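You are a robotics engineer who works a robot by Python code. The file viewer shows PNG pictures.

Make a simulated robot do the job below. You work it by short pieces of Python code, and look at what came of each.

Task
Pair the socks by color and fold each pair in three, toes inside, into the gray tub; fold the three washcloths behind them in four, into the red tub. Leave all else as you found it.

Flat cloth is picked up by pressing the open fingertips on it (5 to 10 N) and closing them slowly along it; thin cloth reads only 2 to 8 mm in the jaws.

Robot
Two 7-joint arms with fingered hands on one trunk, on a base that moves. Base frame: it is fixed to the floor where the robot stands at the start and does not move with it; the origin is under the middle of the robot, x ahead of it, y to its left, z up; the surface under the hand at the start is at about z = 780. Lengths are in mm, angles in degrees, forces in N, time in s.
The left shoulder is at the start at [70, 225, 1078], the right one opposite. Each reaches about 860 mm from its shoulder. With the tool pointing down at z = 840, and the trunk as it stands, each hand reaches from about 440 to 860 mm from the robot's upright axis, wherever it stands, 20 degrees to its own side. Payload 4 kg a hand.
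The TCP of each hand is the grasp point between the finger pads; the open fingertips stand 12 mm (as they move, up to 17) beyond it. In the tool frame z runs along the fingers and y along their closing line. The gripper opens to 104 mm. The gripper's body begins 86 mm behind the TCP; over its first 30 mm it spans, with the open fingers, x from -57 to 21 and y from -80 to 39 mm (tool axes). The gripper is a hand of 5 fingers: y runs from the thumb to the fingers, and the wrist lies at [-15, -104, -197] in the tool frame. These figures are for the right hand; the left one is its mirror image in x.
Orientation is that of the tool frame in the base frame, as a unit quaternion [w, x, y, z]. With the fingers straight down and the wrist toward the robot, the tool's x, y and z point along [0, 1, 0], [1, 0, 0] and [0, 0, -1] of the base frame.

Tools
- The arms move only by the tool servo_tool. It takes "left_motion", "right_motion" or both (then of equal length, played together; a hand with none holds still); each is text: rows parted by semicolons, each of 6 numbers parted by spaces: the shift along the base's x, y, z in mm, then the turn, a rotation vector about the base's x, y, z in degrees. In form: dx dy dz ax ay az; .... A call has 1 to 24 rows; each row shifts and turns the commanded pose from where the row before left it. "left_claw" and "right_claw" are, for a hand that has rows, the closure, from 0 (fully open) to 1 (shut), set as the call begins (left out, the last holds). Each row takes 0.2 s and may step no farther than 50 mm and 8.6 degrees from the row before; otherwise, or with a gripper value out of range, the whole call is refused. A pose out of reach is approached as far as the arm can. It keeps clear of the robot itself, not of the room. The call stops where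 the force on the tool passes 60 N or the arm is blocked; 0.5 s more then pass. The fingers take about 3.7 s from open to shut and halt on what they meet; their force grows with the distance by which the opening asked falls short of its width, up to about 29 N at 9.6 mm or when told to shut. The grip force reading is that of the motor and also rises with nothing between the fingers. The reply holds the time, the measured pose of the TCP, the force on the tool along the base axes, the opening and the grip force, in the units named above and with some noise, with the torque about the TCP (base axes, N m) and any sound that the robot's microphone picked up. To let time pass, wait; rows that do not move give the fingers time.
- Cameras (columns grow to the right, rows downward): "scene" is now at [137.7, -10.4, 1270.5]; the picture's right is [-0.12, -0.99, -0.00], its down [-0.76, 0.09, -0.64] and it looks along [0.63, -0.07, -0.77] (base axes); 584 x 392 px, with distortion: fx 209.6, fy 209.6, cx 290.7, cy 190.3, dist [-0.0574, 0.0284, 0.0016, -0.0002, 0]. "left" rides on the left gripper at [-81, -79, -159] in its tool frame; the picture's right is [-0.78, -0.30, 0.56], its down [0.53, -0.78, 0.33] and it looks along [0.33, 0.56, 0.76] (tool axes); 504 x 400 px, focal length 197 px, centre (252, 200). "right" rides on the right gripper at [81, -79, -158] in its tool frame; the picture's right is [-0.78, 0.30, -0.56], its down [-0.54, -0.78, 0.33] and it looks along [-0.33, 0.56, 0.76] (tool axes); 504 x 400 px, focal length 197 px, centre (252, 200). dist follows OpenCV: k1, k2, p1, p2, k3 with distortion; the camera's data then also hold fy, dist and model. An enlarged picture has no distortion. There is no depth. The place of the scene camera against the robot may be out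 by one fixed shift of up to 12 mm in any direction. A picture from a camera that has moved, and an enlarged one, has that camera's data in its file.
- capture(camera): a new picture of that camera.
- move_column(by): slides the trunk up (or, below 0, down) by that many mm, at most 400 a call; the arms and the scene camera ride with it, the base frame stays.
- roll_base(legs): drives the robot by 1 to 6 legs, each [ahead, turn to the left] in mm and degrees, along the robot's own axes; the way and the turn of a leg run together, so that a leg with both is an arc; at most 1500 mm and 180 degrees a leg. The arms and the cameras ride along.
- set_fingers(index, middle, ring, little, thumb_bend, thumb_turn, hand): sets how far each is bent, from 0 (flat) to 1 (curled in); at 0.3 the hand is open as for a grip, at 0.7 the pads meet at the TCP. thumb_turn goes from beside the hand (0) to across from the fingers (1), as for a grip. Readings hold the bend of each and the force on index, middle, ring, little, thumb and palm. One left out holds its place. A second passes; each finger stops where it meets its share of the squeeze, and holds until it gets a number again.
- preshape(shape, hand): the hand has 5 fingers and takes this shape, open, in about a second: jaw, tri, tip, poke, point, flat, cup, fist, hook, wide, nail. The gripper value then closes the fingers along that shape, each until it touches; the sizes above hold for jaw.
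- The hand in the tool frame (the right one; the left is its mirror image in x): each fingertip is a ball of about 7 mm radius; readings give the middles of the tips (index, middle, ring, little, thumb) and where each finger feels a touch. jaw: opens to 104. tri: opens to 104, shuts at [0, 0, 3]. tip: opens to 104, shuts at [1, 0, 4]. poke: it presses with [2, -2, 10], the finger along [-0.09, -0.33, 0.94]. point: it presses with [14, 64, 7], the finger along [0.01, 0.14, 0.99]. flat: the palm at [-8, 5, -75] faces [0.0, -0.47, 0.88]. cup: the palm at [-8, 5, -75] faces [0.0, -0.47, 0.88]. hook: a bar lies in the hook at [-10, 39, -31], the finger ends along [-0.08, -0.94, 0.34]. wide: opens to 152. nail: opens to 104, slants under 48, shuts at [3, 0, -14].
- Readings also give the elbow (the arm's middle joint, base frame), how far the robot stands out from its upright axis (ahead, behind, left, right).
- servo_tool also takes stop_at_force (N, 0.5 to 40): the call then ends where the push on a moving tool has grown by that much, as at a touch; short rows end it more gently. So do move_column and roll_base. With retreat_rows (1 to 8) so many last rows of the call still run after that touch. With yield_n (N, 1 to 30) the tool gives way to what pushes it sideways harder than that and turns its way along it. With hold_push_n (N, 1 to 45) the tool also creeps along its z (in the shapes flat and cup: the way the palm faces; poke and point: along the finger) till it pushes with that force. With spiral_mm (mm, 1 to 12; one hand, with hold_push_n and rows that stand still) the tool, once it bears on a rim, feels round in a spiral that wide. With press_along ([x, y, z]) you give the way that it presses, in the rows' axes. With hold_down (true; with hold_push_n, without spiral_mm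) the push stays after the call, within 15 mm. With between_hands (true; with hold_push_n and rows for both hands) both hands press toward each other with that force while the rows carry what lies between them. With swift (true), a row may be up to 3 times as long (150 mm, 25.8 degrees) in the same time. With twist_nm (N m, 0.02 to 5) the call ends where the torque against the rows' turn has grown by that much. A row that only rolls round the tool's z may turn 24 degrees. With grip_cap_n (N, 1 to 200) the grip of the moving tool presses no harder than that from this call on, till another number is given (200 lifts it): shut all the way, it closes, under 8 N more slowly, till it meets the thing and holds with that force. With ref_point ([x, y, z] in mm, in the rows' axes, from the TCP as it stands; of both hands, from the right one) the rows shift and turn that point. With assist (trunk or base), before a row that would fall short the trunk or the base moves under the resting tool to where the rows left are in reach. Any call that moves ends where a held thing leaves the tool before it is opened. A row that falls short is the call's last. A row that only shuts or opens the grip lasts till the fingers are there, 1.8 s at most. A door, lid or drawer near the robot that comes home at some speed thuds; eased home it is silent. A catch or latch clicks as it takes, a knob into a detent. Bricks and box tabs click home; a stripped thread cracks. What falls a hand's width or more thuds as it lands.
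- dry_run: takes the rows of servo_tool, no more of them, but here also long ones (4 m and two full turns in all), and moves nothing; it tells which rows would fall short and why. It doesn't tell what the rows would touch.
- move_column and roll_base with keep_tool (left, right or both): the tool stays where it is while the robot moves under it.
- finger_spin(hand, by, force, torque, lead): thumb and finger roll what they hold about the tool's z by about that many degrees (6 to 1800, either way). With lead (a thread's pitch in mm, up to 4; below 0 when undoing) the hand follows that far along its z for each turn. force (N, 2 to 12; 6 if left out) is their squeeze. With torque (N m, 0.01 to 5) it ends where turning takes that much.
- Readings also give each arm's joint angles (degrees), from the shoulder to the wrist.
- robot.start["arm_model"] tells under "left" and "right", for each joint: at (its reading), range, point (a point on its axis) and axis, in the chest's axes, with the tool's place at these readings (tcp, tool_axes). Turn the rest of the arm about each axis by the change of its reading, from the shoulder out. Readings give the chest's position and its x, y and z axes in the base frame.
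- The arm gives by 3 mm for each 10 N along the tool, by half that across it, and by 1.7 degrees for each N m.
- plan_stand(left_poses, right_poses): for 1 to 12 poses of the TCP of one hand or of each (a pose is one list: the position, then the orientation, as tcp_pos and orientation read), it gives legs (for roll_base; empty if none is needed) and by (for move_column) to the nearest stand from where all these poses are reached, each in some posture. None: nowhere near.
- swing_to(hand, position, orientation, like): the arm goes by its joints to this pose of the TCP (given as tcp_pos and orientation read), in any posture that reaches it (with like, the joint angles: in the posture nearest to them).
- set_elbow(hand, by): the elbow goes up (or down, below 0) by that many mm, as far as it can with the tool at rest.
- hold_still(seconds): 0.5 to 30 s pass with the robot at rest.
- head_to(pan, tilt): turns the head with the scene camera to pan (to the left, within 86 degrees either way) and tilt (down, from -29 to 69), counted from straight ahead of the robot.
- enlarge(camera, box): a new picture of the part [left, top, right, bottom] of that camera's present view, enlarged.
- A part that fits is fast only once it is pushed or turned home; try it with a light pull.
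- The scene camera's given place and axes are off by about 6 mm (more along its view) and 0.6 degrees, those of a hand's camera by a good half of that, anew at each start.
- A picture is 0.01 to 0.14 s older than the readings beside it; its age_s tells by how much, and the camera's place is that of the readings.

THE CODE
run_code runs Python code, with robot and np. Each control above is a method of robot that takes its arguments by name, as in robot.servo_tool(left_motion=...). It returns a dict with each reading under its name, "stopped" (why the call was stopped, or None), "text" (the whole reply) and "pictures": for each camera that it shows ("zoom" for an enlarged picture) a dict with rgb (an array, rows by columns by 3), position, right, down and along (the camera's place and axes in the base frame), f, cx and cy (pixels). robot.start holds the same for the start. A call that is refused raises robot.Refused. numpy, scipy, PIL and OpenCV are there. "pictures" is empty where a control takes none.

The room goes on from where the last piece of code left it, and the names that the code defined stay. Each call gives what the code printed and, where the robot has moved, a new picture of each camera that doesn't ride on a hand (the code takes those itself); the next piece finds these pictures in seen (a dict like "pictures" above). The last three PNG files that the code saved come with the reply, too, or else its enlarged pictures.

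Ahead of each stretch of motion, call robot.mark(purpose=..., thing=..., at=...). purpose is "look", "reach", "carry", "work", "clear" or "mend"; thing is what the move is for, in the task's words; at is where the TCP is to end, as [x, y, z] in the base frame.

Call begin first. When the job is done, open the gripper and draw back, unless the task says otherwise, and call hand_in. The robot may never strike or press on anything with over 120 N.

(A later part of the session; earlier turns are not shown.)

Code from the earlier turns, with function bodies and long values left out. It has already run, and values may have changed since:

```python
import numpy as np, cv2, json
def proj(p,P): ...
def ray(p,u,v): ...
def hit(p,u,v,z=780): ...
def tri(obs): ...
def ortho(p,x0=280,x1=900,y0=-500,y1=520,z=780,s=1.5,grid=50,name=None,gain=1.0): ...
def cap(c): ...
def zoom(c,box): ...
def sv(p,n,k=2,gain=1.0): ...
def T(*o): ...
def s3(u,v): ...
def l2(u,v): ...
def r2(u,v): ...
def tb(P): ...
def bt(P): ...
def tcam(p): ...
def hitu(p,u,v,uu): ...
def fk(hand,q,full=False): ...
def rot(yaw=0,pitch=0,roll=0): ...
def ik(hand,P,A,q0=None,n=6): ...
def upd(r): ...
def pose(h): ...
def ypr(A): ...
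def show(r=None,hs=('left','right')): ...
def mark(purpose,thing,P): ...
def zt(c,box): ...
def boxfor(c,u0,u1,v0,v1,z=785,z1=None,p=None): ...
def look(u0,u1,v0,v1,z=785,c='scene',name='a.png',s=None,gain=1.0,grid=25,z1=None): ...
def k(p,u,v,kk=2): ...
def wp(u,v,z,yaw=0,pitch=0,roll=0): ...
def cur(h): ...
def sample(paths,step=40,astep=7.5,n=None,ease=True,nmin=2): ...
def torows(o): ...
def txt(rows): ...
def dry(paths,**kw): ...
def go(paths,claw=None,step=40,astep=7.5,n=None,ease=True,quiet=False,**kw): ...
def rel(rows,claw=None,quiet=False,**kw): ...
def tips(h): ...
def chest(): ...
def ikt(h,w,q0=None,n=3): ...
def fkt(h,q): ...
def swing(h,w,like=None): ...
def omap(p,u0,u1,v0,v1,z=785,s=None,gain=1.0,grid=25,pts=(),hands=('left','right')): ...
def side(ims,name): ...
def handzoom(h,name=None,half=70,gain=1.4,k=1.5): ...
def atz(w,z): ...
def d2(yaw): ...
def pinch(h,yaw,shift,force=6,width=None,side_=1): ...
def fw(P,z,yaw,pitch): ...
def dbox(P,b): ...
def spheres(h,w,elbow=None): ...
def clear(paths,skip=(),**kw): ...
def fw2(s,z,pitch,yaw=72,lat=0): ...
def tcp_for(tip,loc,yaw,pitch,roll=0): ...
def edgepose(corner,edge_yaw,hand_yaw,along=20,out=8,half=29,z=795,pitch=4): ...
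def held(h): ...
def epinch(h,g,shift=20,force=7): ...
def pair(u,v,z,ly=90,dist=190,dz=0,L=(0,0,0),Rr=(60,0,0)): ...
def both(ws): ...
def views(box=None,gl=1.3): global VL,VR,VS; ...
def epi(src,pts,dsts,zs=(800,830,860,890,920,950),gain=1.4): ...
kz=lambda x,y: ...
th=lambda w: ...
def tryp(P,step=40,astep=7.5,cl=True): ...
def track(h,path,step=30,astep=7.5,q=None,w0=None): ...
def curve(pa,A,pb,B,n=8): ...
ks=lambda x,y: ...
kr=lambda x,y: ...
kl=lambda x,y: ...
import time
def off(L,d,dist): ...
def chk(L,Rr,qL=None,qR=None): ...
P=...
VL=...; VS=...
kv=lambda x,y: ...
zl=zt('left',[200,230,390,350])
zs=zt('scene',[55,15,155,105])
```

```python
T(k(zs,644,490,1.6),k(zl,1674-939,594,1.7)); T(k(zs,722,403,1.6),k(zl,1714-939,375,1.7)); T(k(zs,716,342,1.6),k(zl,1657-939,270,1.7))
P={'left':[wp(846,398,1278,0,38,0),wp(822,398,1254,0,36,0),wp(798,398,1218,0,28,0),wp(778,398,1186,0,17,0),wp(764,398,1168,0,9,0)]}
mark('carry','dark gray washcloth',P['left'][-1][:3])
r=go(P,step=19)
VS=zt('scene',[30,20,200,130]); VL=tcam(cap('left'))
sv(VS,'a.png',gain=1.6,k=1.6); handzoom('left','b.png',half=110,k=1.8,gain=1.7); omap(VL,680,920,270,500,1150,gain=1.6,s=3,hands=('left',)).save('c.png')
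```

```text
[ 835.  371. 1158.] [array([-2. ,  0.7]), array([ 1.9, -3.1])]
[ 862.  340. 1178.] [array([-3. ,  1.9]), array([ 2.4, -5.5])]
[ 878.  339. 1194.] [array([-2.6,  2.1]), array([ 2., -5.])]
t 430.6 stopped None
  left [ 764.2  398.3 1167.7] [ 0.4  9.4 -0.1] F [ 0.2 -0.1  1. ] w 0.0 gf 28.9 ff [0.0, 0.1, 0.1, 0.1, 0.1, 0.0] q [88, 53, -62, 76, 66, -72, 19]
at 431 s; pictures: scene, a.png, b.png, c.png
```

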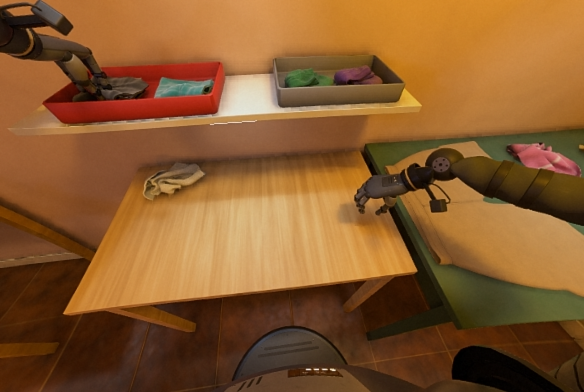

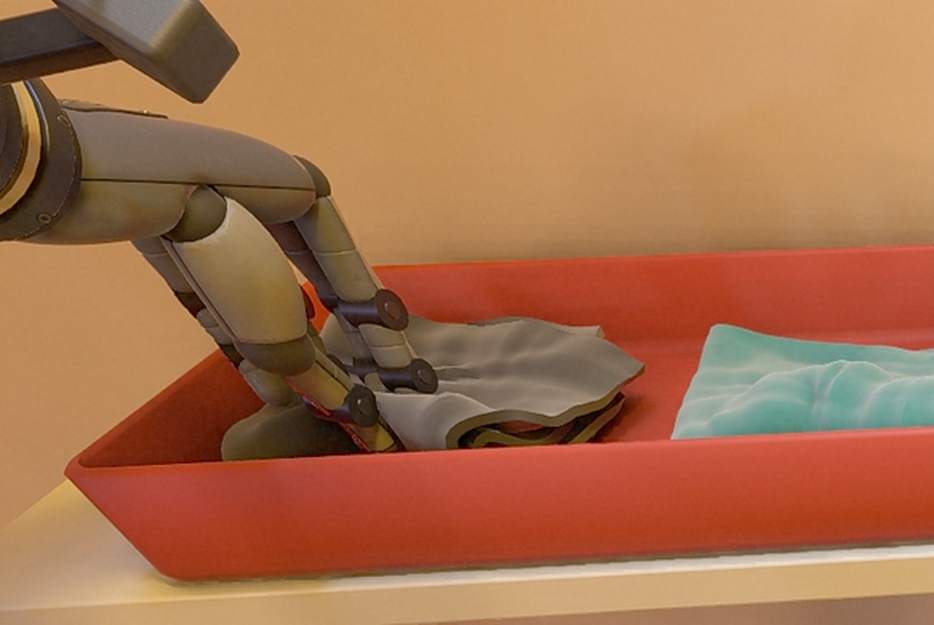

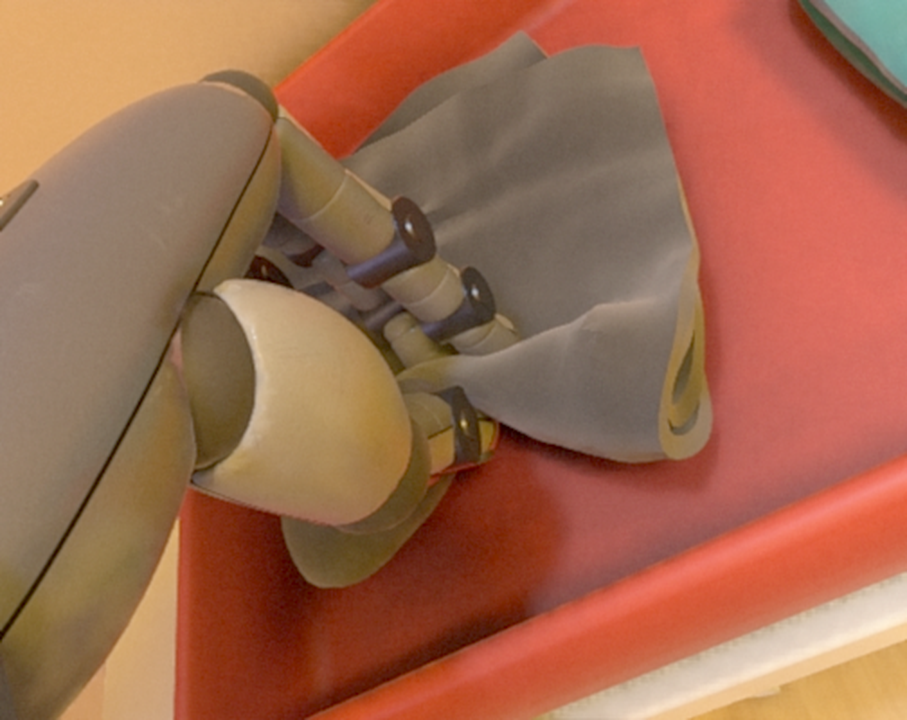

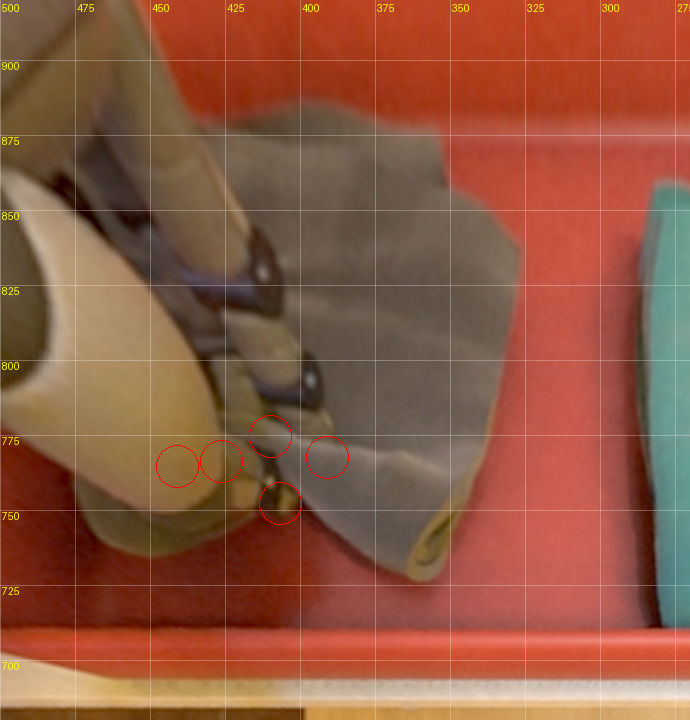

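```python
zs=zt('scene',[100,68,160,108]); zl=zt('left',[270,140,360,260]); side([sv(zs,'a.png',gain=2.2,k=1.8),sv(zl,'a.png',gain=1.9,k=1.7)],'a.png')
```

```text
at 431 s; pictures: a.png
```

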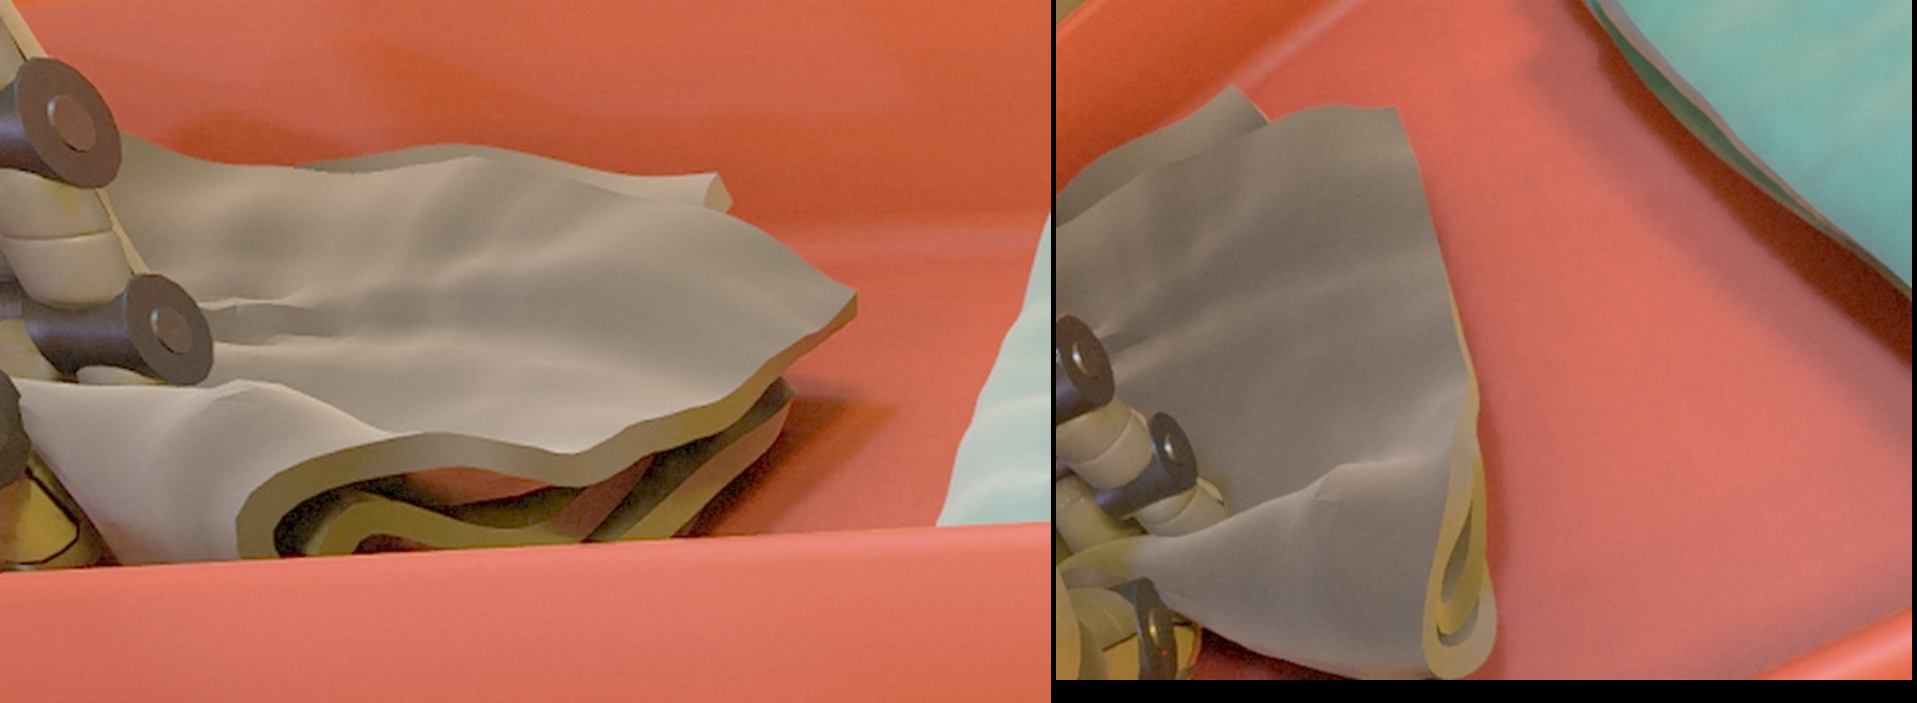

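```python
T(k(zs,857,295,1.8),k(zl,1397-1056,108,1.7)); T(k(zs,716,174,1.8),k(zl,1232-1056,86,1.7)); T(k(zs,474,156,1.8),k(zl,1160-1056,160,1.7))
for z in (1138,1143,1148,1153): q=k(zs,790,395,1.8); print(hit(zs,q[1],q[2],z).round(0)); q=k(zs,680,535,1.8); print('   ',hit(zs,q[1],q[2],z).round(0))
zs2=zt('scene',[128,80,153,100]); sv(zs2,'a.png',gain=2.6,k=2)
```

```text
[ 831.  323. 1158.] [array([-5.4,  8.5]), array([ 0.8, -8.8])]
[ 858.  349. 1166.] [array([-5.4,  9. ]), array([ 0.4, -8.5])]
[ 829.  365. 1182.] [array([-2.9,  3.4]), array([ 0.5, -3.7])]
[ 849.  348. 1138.]
    [ 800.  349. 1138.]
[ 837.  342. 1143.]
    [ 789.  342. 1143.]
[ 825.  335. 1148.]
    [ 778.  336. 1148.]
[ 813.  329. 1153.]
    [ 767.  329. 1153.]
at 431 s; pictures: a.png
```

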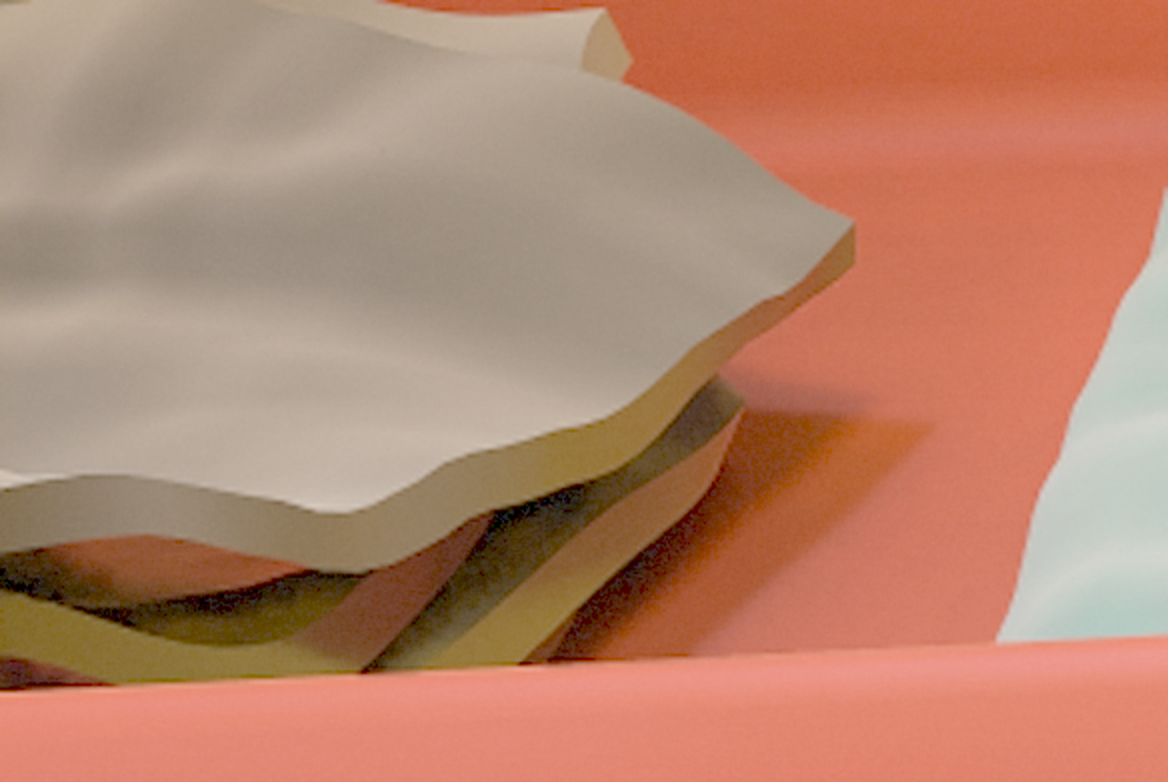

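```python
mark('look','dark gray washcloth',[780,398,1222])
r=go({'left':[wp(770,398,1195,0,18,0),wp(780,398,1222,0,28,0)]},step=16)
zl=zt('left',[200,160,390,320]); zs=zt('scene',[60,40,160,112]); side([sv(zs,'a.png',gain=2.3,k=1.7),sv(zl,'a.png',gain=1.8,k=1.7)],'a.png')
```

```text
t 432.3 stopped None
  left [ 779.4  397.6 1222.5] [-0.3 27.8  0.1] F [-0.4 -0.1  0.8] w 0.0 gf 28.8 ff [0.1, 0.0, 0.0, 0.0, 0.0, 0.1] q [86, 58, -58, 85, 58, -58, 25]
at 432 s; pictures: scene, a.png
```

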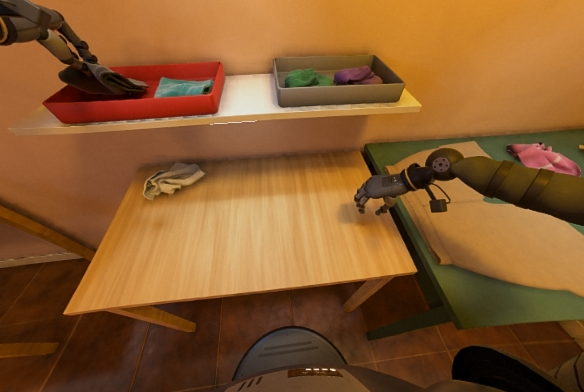

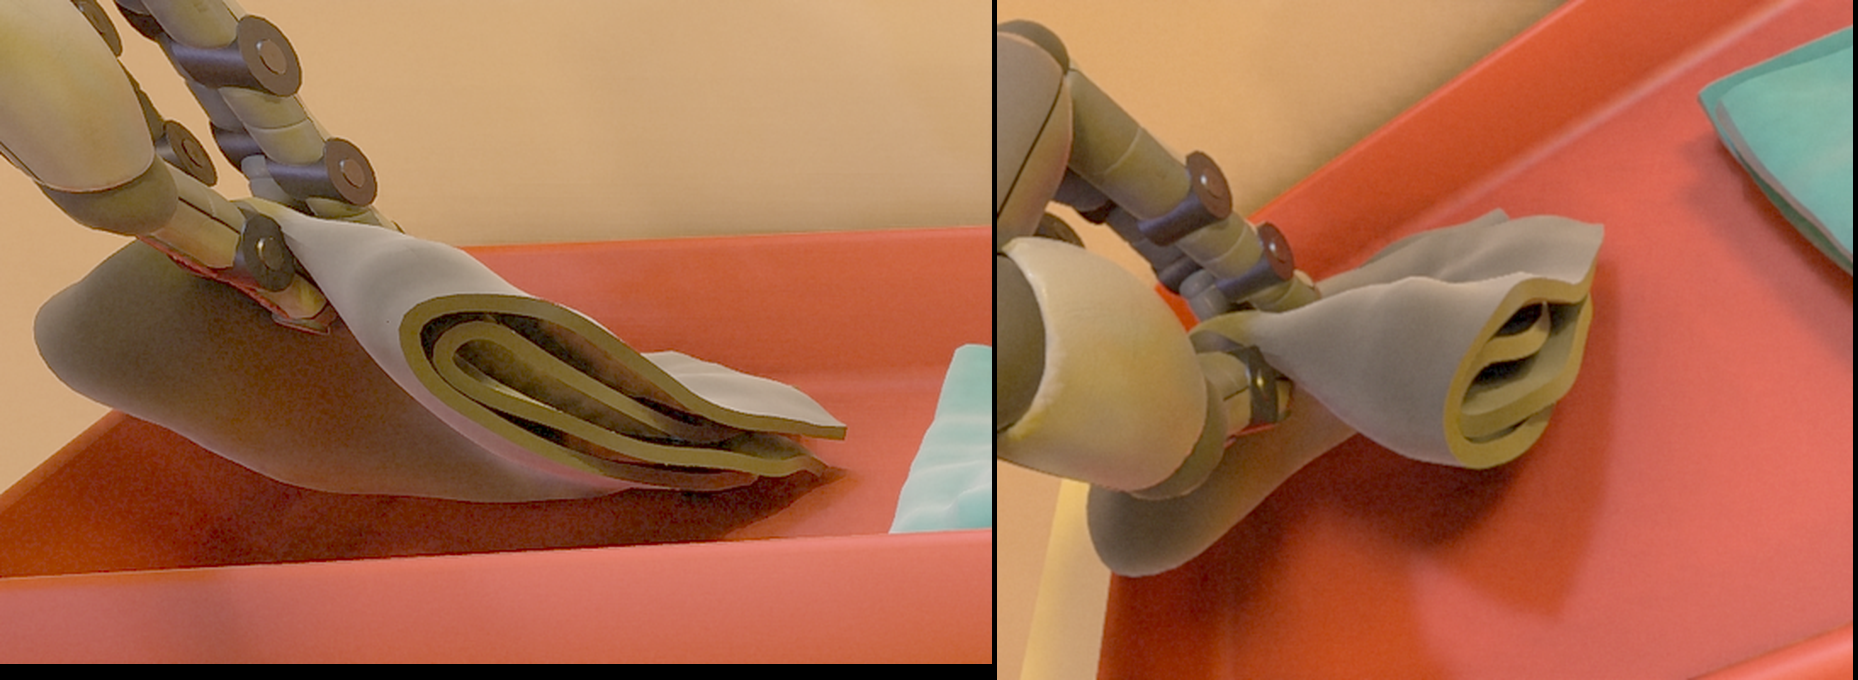

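```python
zs=zt('scene',[112,78,152,102]); zs2=zt('scene',[75,78,125,106]); side([sv(zs2,'a.png',gain=3,k=1.6),sv(zs,'a.png',gain=3,k=1.6)],'a.png')
zs=zt('scene',[60,40,160,112])
for xy in [(760,480),(700,488),(830,468),(520,502),(300,488),(846,435)]:
    q=k(zs,*xy,1.7); print(xy,[hit(zs,q[1],q[2],z).round(0).tolist() for z in (1140,1150,1160)])
```

```text
(760, 480) [[835.0, 358.0, 1140.0], [811.0, 345.0, 1150.0], [788.0, 331.0, 1160.0]]
(700, 488) [[831.0, 374.0, 1140.0], [808.0, 360.0, 1150.0], [784.0, 346.0, 1160.0]]
(830, 468) [[841.0, 340.0, 1140.0], [817.0, 327.0, 1150.0], [793.0, 314.0, 1160.0]]
(520, 502) [[828.0, 425.0, 1140.0], [804.0, 409.0, 1150.0], [781.0, 392.0, 1160.0]]
(300, 488) [[845.0, 495.0, 1140.0], [821.0, 476.0, 1150.0], [797.0, 458.0, 1160.0]]
(846, 435) [[864.0, 342.0, 1140.0], [839.0, 329.0, 1150.0], [815.0, 316.0, 1160.0]]
at 432 s; pictures: a.png
```

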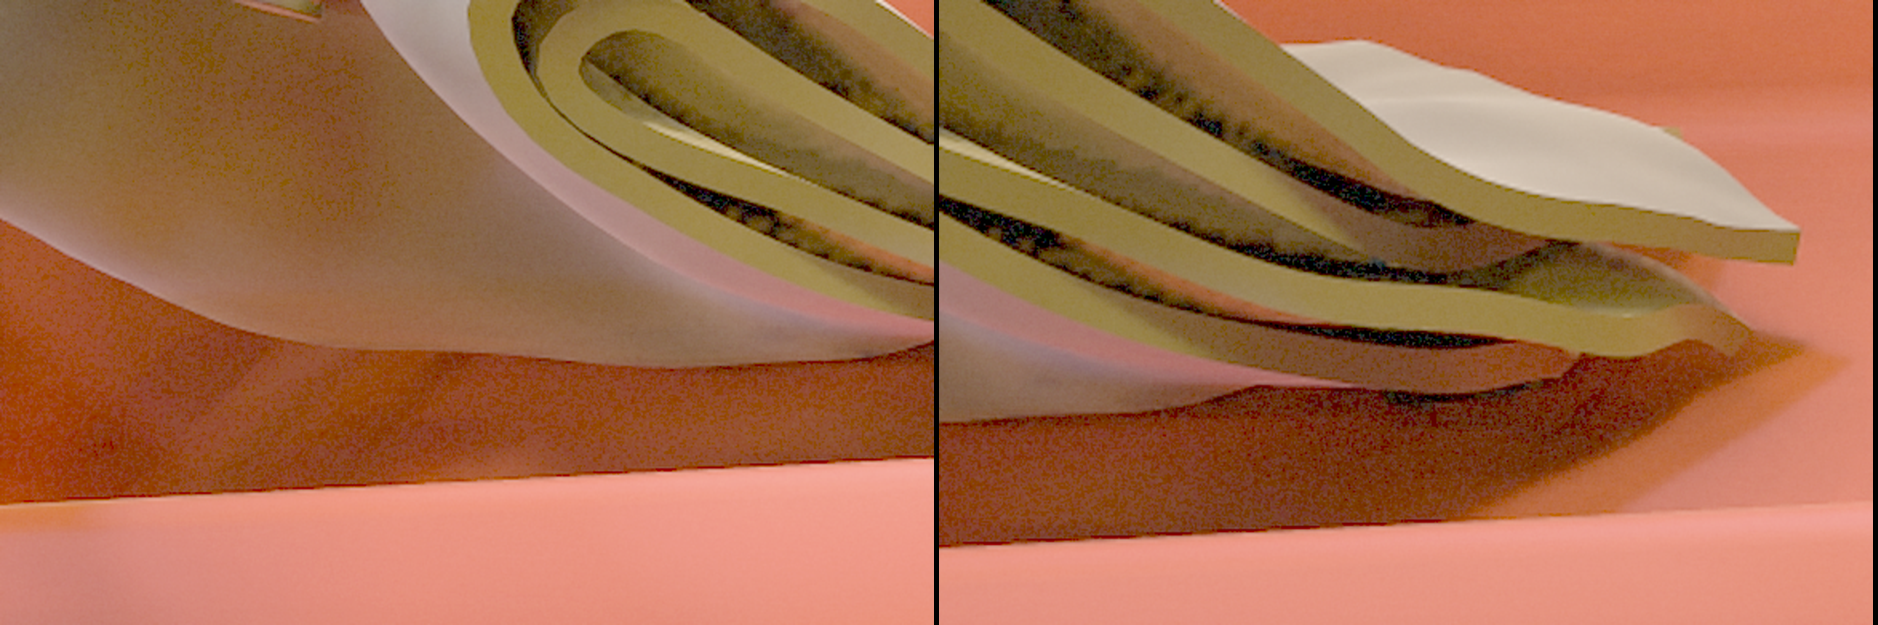

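```python
mark('carry','dark gray washcloth',[763,398,1169])
r=go({'left':[wp(768,398,1192,0,17,0),wp(763,398,1169,0,9,0)]},step=16,quiet=True)
mark('clear','dark gray washcloth',[775,398,1235])
r=rel({'left':[np.array([2.6,0,0.7])]*9},claw={'left':0.45}); 
a=handzoom('left','b.png',half=110,k=1.6,gain=1.7)
if r['left_grip_width']>48:
    r=go({'left':[wp(779,398,1184,0,9,0),wp(772,398,1205,0,9,0),wp(765,398,1240,0,9,0)]},step=16)
VS=zt('scene',[50,50,230,125]); VL=tcam(cap('left'))
sv(VS,'a.png',gain=1.7,k=2); side([a,handzoom('left','b.png',half=110,k=1.6,gain=1.7)],'b.png'); omap(VL,680,920,270,500,1155,gain=1.6,s=3,hands=()).save('c.png')
```

```text
t 435.8 stopped None
  left [ 786.4  397.9 1174.8] [0.  9.1 0. ] F [-1.   0.9  0.3] w 58.2 gf 0.2 ff [0.1, 0.0, 0.0, 0.1, 0.0, 0.1] q [90, 48, -62, 68, 66, -72, 16]
t 437.4 stopped None
  left [ 764.9  398.1 1240.1] [0.  9.1 0. ] F [0.3 0.7 0.9] w 58.2 gf 0.0 ff [0.1, 0.1, 0.0, 0.1, 0.0, 0.0] q [96, 48, -59, 68, 67, -80, 14]
at 437 s; pictures: scene, a.png, b.png, c.png
```

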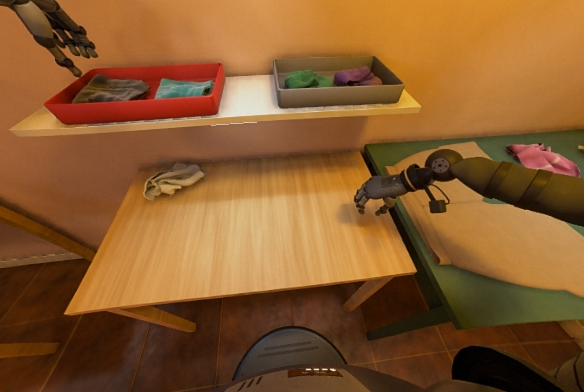

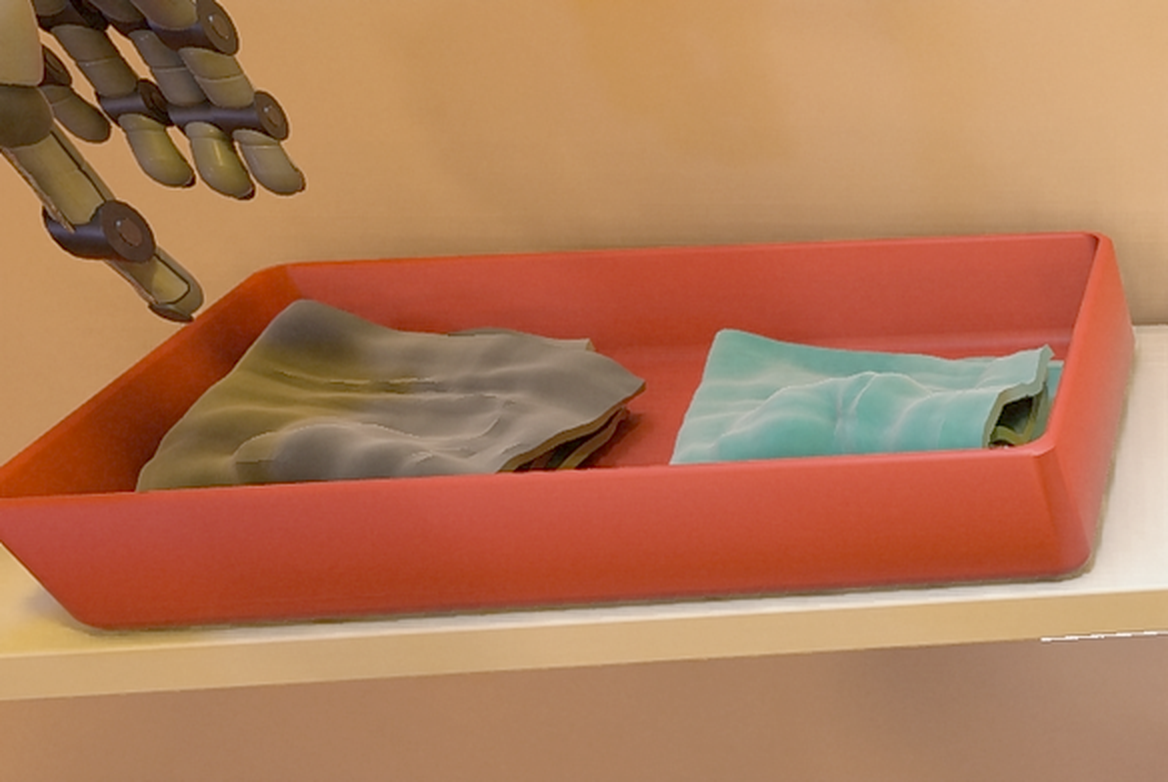

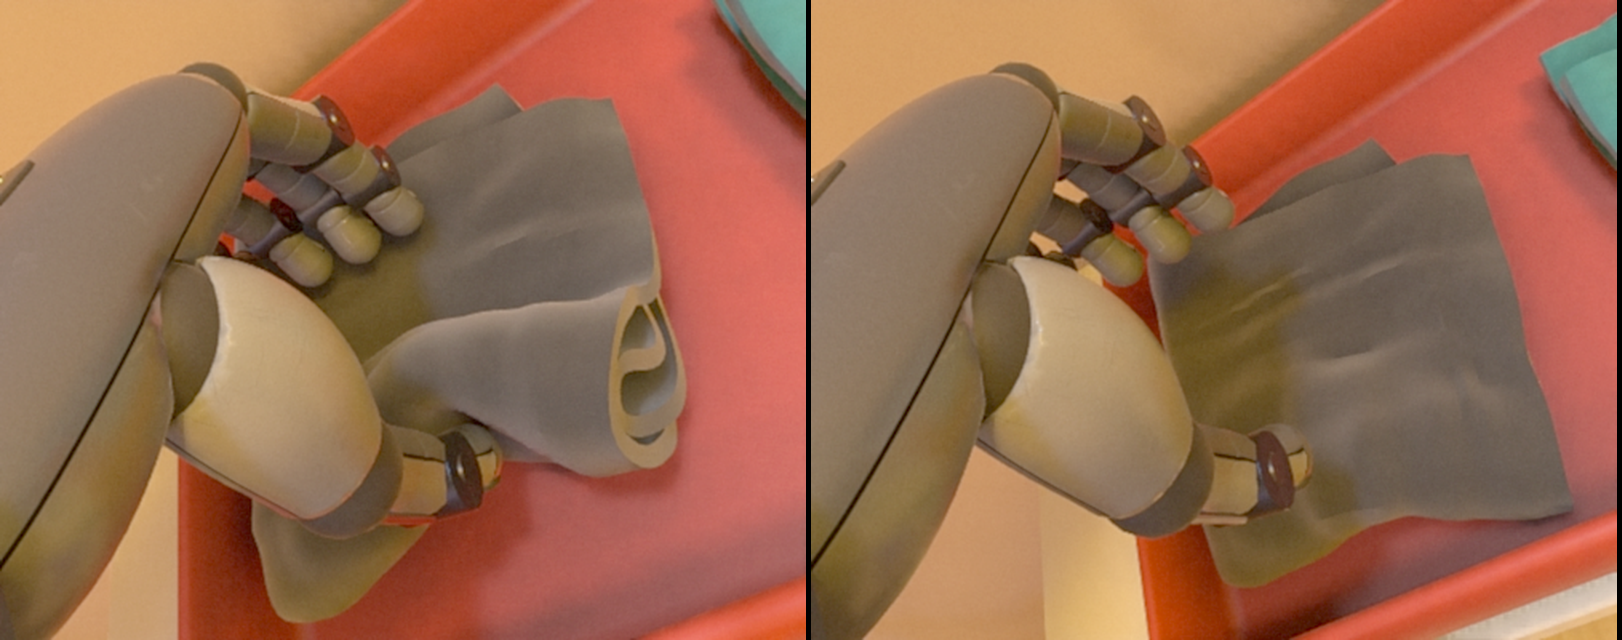

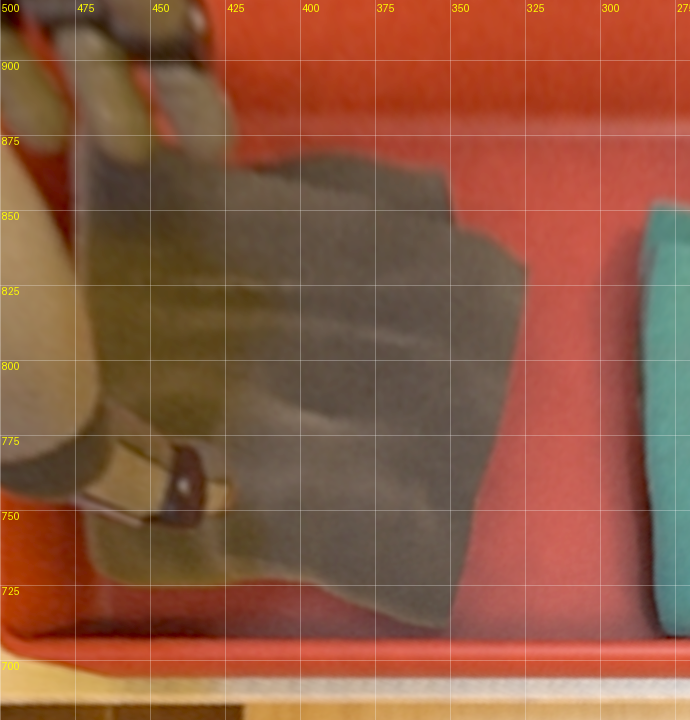

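```python
B=zt('scene',[135,152,215,208]); sv(B,'c.png',gain=1.3)
P={'left':[wp(660,405,1232,-2,10,0),wp(600,415,1130,-6,8,0),wp(595,430,985,-10,6,0),wp(650,452,885,-12,5,0),wp(705,468,858,-12,5,0)]}
if tryp(P):
    mark('reach','beige washcloth',[745,480,796])
    r=go(P,claw={'left':0.65},step=42)
    VL=zt('left',[170,120,350,280]); sv(VL,'b.png',gain=1.3); side([omap(p,690,945,270,570,790,gain=1.3,s=3,hands=()) for p in (B,tcam(cap('left')))],'a.png')
```

```text
left {'shelf': (31, 8), 'red': (36, 6)}
16 ok
t 440.8 stopped None
  left [705.1 468.1 857.5] [-12.    4.8   0. ] F [ 0.6 -1.2  1.1] w 35.2 gf 0.1 ff [0.0, 0.0, 0.0, 0.1, 0.0, 0.0] q [60, 63, -75, 71, 87, -33, -9]
at 441 s; pictures: scene, c.png, b.png, a.png
```

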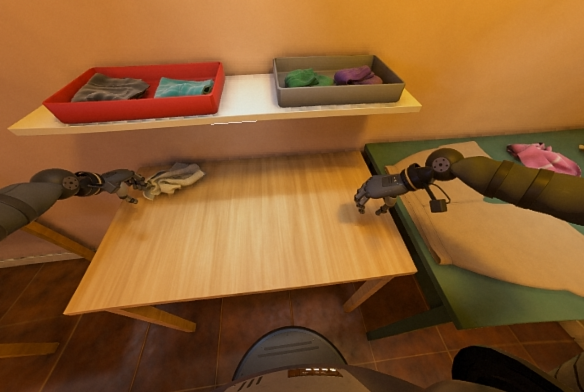

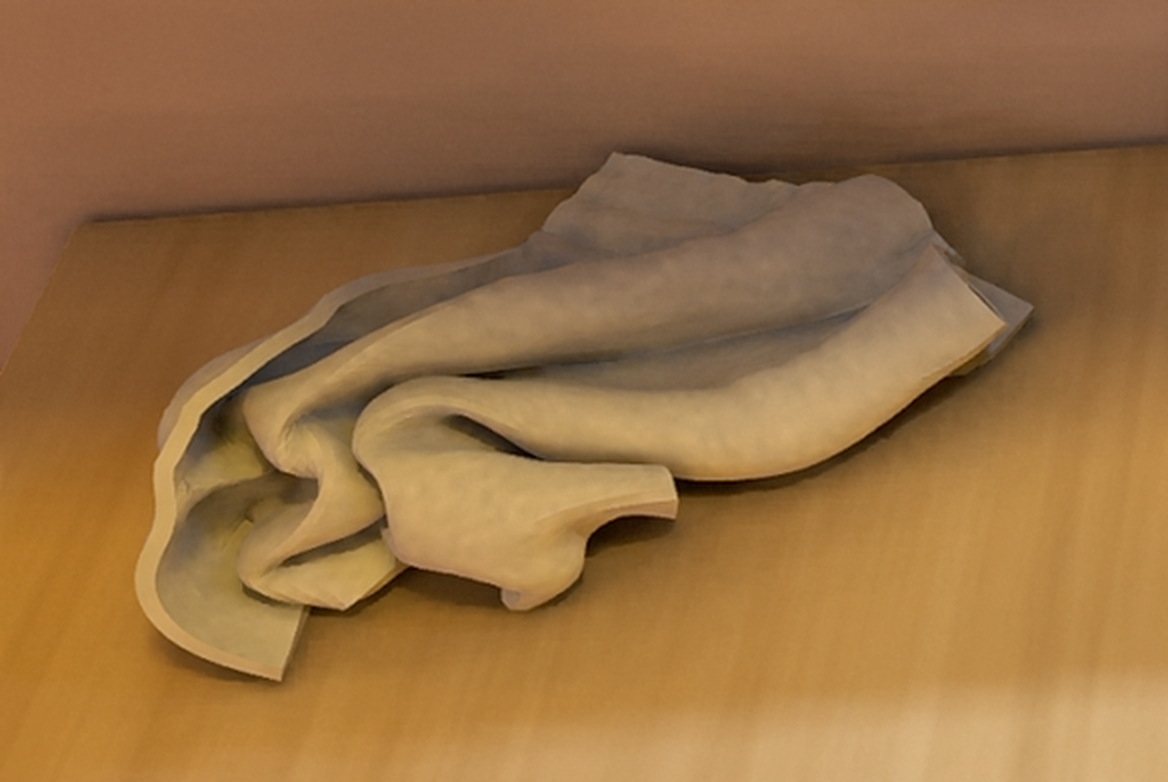

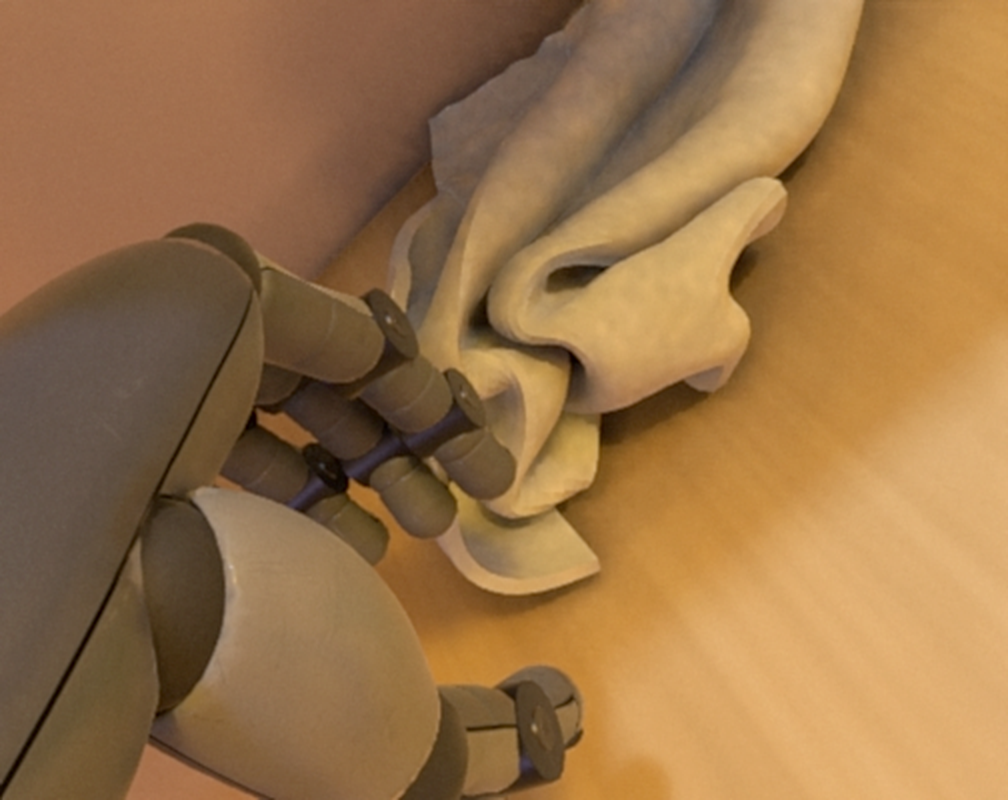

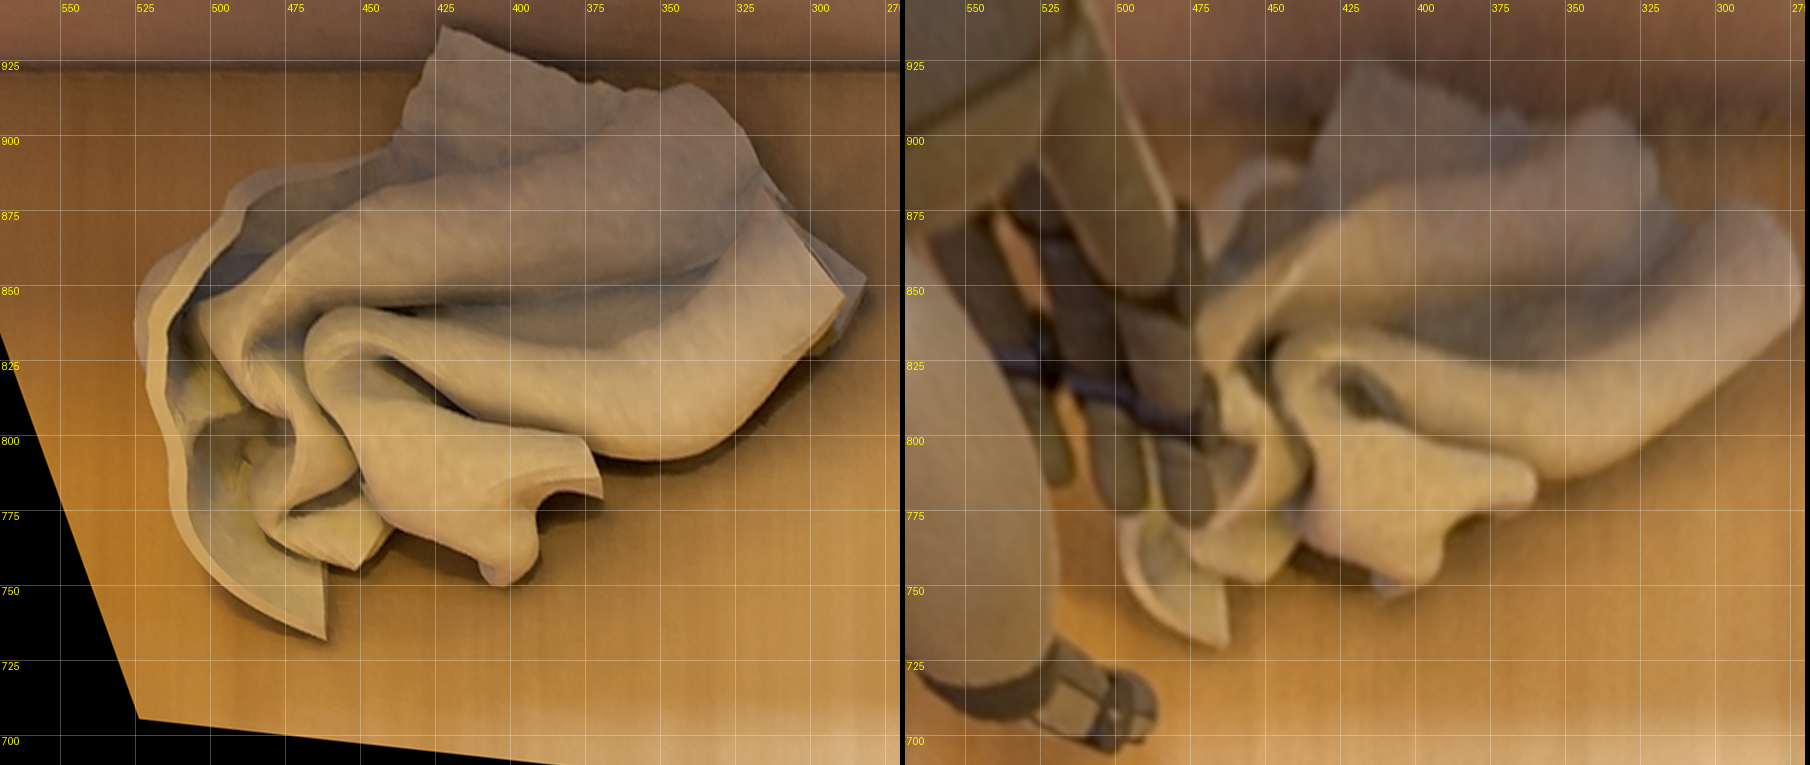

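```python
T(k(B,281,679),k(VL,599,569)); T(k(B,305,607),k(VL,556,511)); T(k(B,343,608),k(VL,588,484))
E=curve(VL,[(560,580),(520,588),(485,581),(457,556),(443,535)],B,[(281,675),(235,663),(190,643),(160,615),(147,585),(150,555),(163,520),(165,480)])
E2=curve(VL,[(545,513),(515,518),(492,510)],B,[(343,608),(305,605),(270,598),(245,583),(239,560),(248,525)])
```

```text
[732. 464. 787.] [array([-1.9,  3.5]), array([-1.2, -3.8])]
[756. 465. 787.] [array([-1.7,  5.1]), array([-2.2, -4.8])]
[754. 453. 789.] [array([-1.2,  4. ]), array([-1.9, -3.8])]
[560. 580.] [235. 663.] [733. 472. 795.] 10.5
[520. 588.] [233. 662.] [755. 491. 770.] 7.4
[485. 581.] [188. 641.] [753. 495. 785.] 0.2
[457. 556.] [152. 597.] [746. 488. 811.] 0.2
[443. 535.] [148. 573.] [748. 485. 820.] 0.3
[545. 513.] [304. 605.] [762. 469. 782.] 12.9
[515. 518.] [304. 605.] [780. 484. 762.] 6.7
[492. 510.] [254. 589.] [769. 481. 786.] 0.1
at 441 s; pictures: none, as the robot has not moved
```

```python
g=wp(733,481,795,-12,4,0)
r=go({'left':[wp(728,481,835,-12,4,0),atz(g,816)]},claw={'left':0.77},n=5); print(tips('left').round(0))
VL=tcam(cap('left')); omap(VL,700,800,430,530,789,gain=1.3,s=6,hands=('left',)).save('a.png'); handzoom('left','b.png',half=60,k=1.8,gain=1.3)
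```

```text
t 442.2 stopped None
  left [732.6 481.7 816.5] [-12.    3.8   0.1] F [-0.9  0.3  0.9] w 25.6 gf 0.0 ff [0.0, 0.1, 0.0, 0.0, 0.0, 0.1] q [58, 54, -71, 54, 95, -34, -23]
[[751. 471. 814.]
 [755. 489. 813.]
 [758. 505. 817.]
 [763. 519. 830.]
 [713. 486. 812.]]
at 442 s; pictures: scene, a.png, b.png
```

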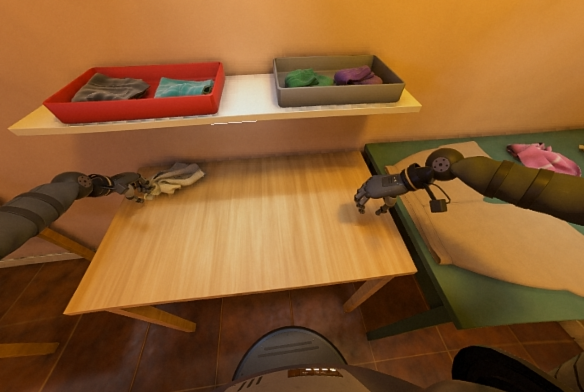

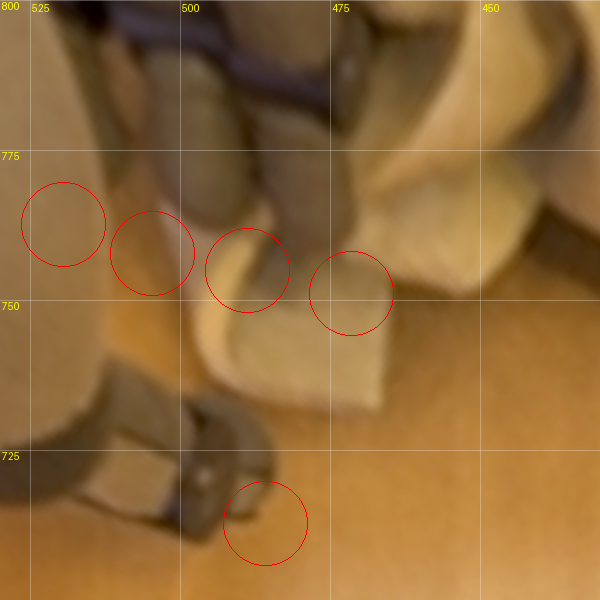

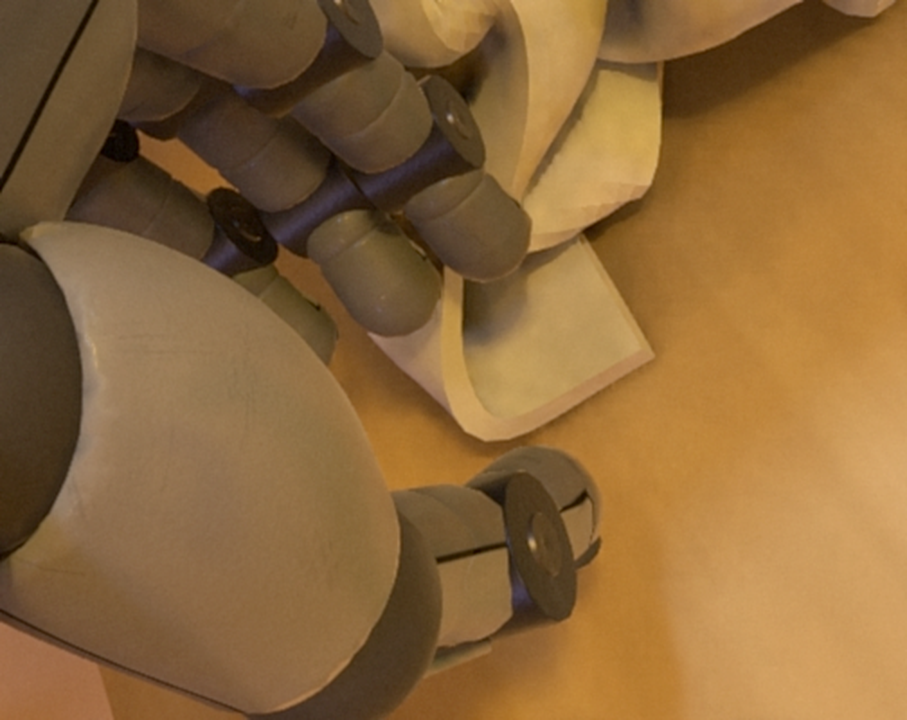

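```python
r=go({'left':[wp(733,478,830,-12,4,0),wp(733,467,826,-12,4,0),wp(733,468,805,-12,4,0),wp(734,478,799,-12,4,0)]},step=8,quiet=True)
a=handzoom('left','b.png',half=60,k=1.6,gain=1.3)
g=wp(734,479,795,-12,4,0)
ok=epinch('left',g,shift=11,force=7); a.save('b.png')
```

```text
t 448.0 stopped None
  left [745.6 476.9 795.3] [-12.    4.3   0.2] F [ 1.4 -0.1  6.1] w 0.0 gf 28.8 ff [0.0, 0.0, 0.1, 0.0, 0.0, 0.0] q [57, 49, -71, 47, 99, -32, -29]
[[-8.8, 1.6, 3.6], [10.9, 3.3, 3.2], [27.9, -1.1, 0.7], [42.6, 0.3, -13.0], [0.6, -1.2, 2.2]] HELD
at 448 s; pictures: scene, c.png, b.png
```

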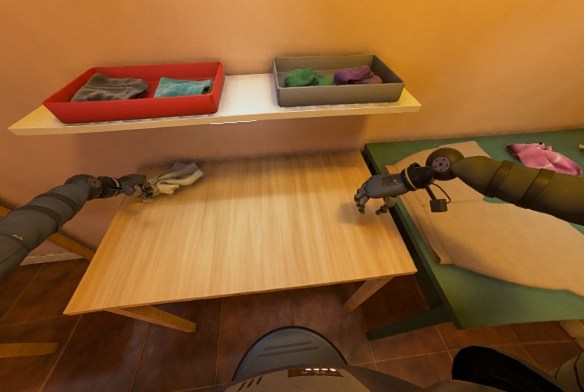

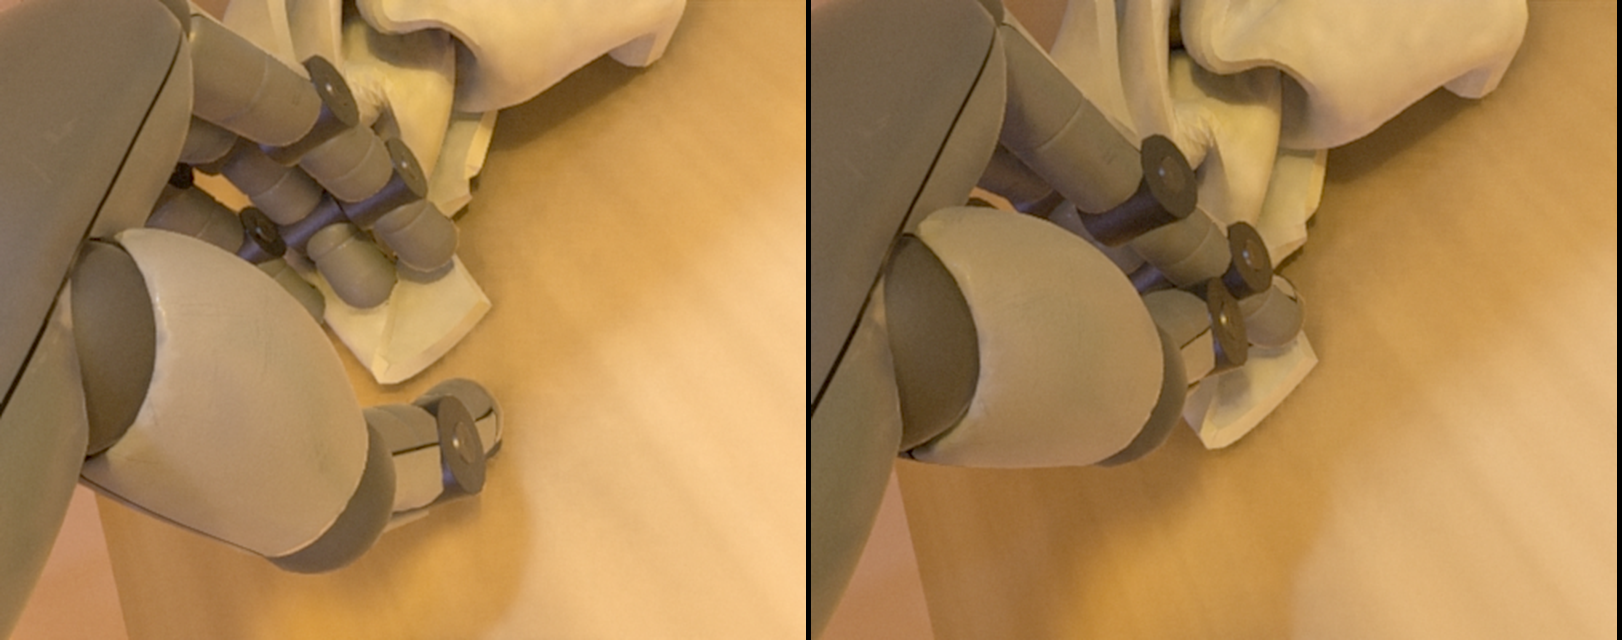

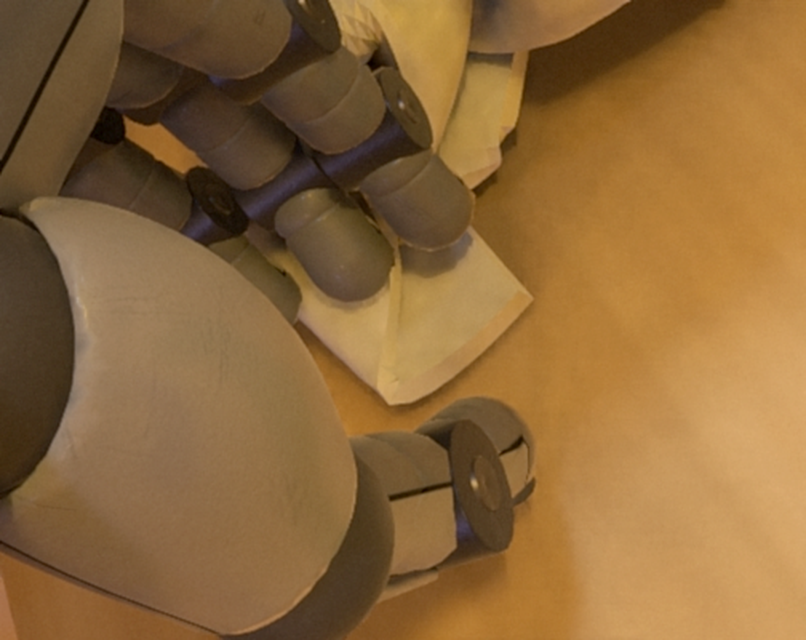

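```python
mark('mend','beige washcloth',[600,450,795])
r=rel({'left':[np.array([-7,-1,0])]+[np.array([-15,-2.6,0])]*9+[np.array([-6,-1,0])]},hold_push_n=5)
VS=zt('scene',[110,150,230,240]); sv(VS,'a.png',gain=1.3); handzoom('left','b.png',half=110,k=1.8,gain=1.3)
```

```text
t 451.0 stopped None
  left [598.8 452.1 795.3] [-12.    4.4   0.4] F [ 3.1 -0.2  7.4] w 0.0 gf 29.1 ff [0.0, 0.0, 0.1, 0.0, 0.1, 0.1] q [45, 75, -76, 91, 67, -20, 14]
at 451 s; pictures: scene, a.png, b.png
```

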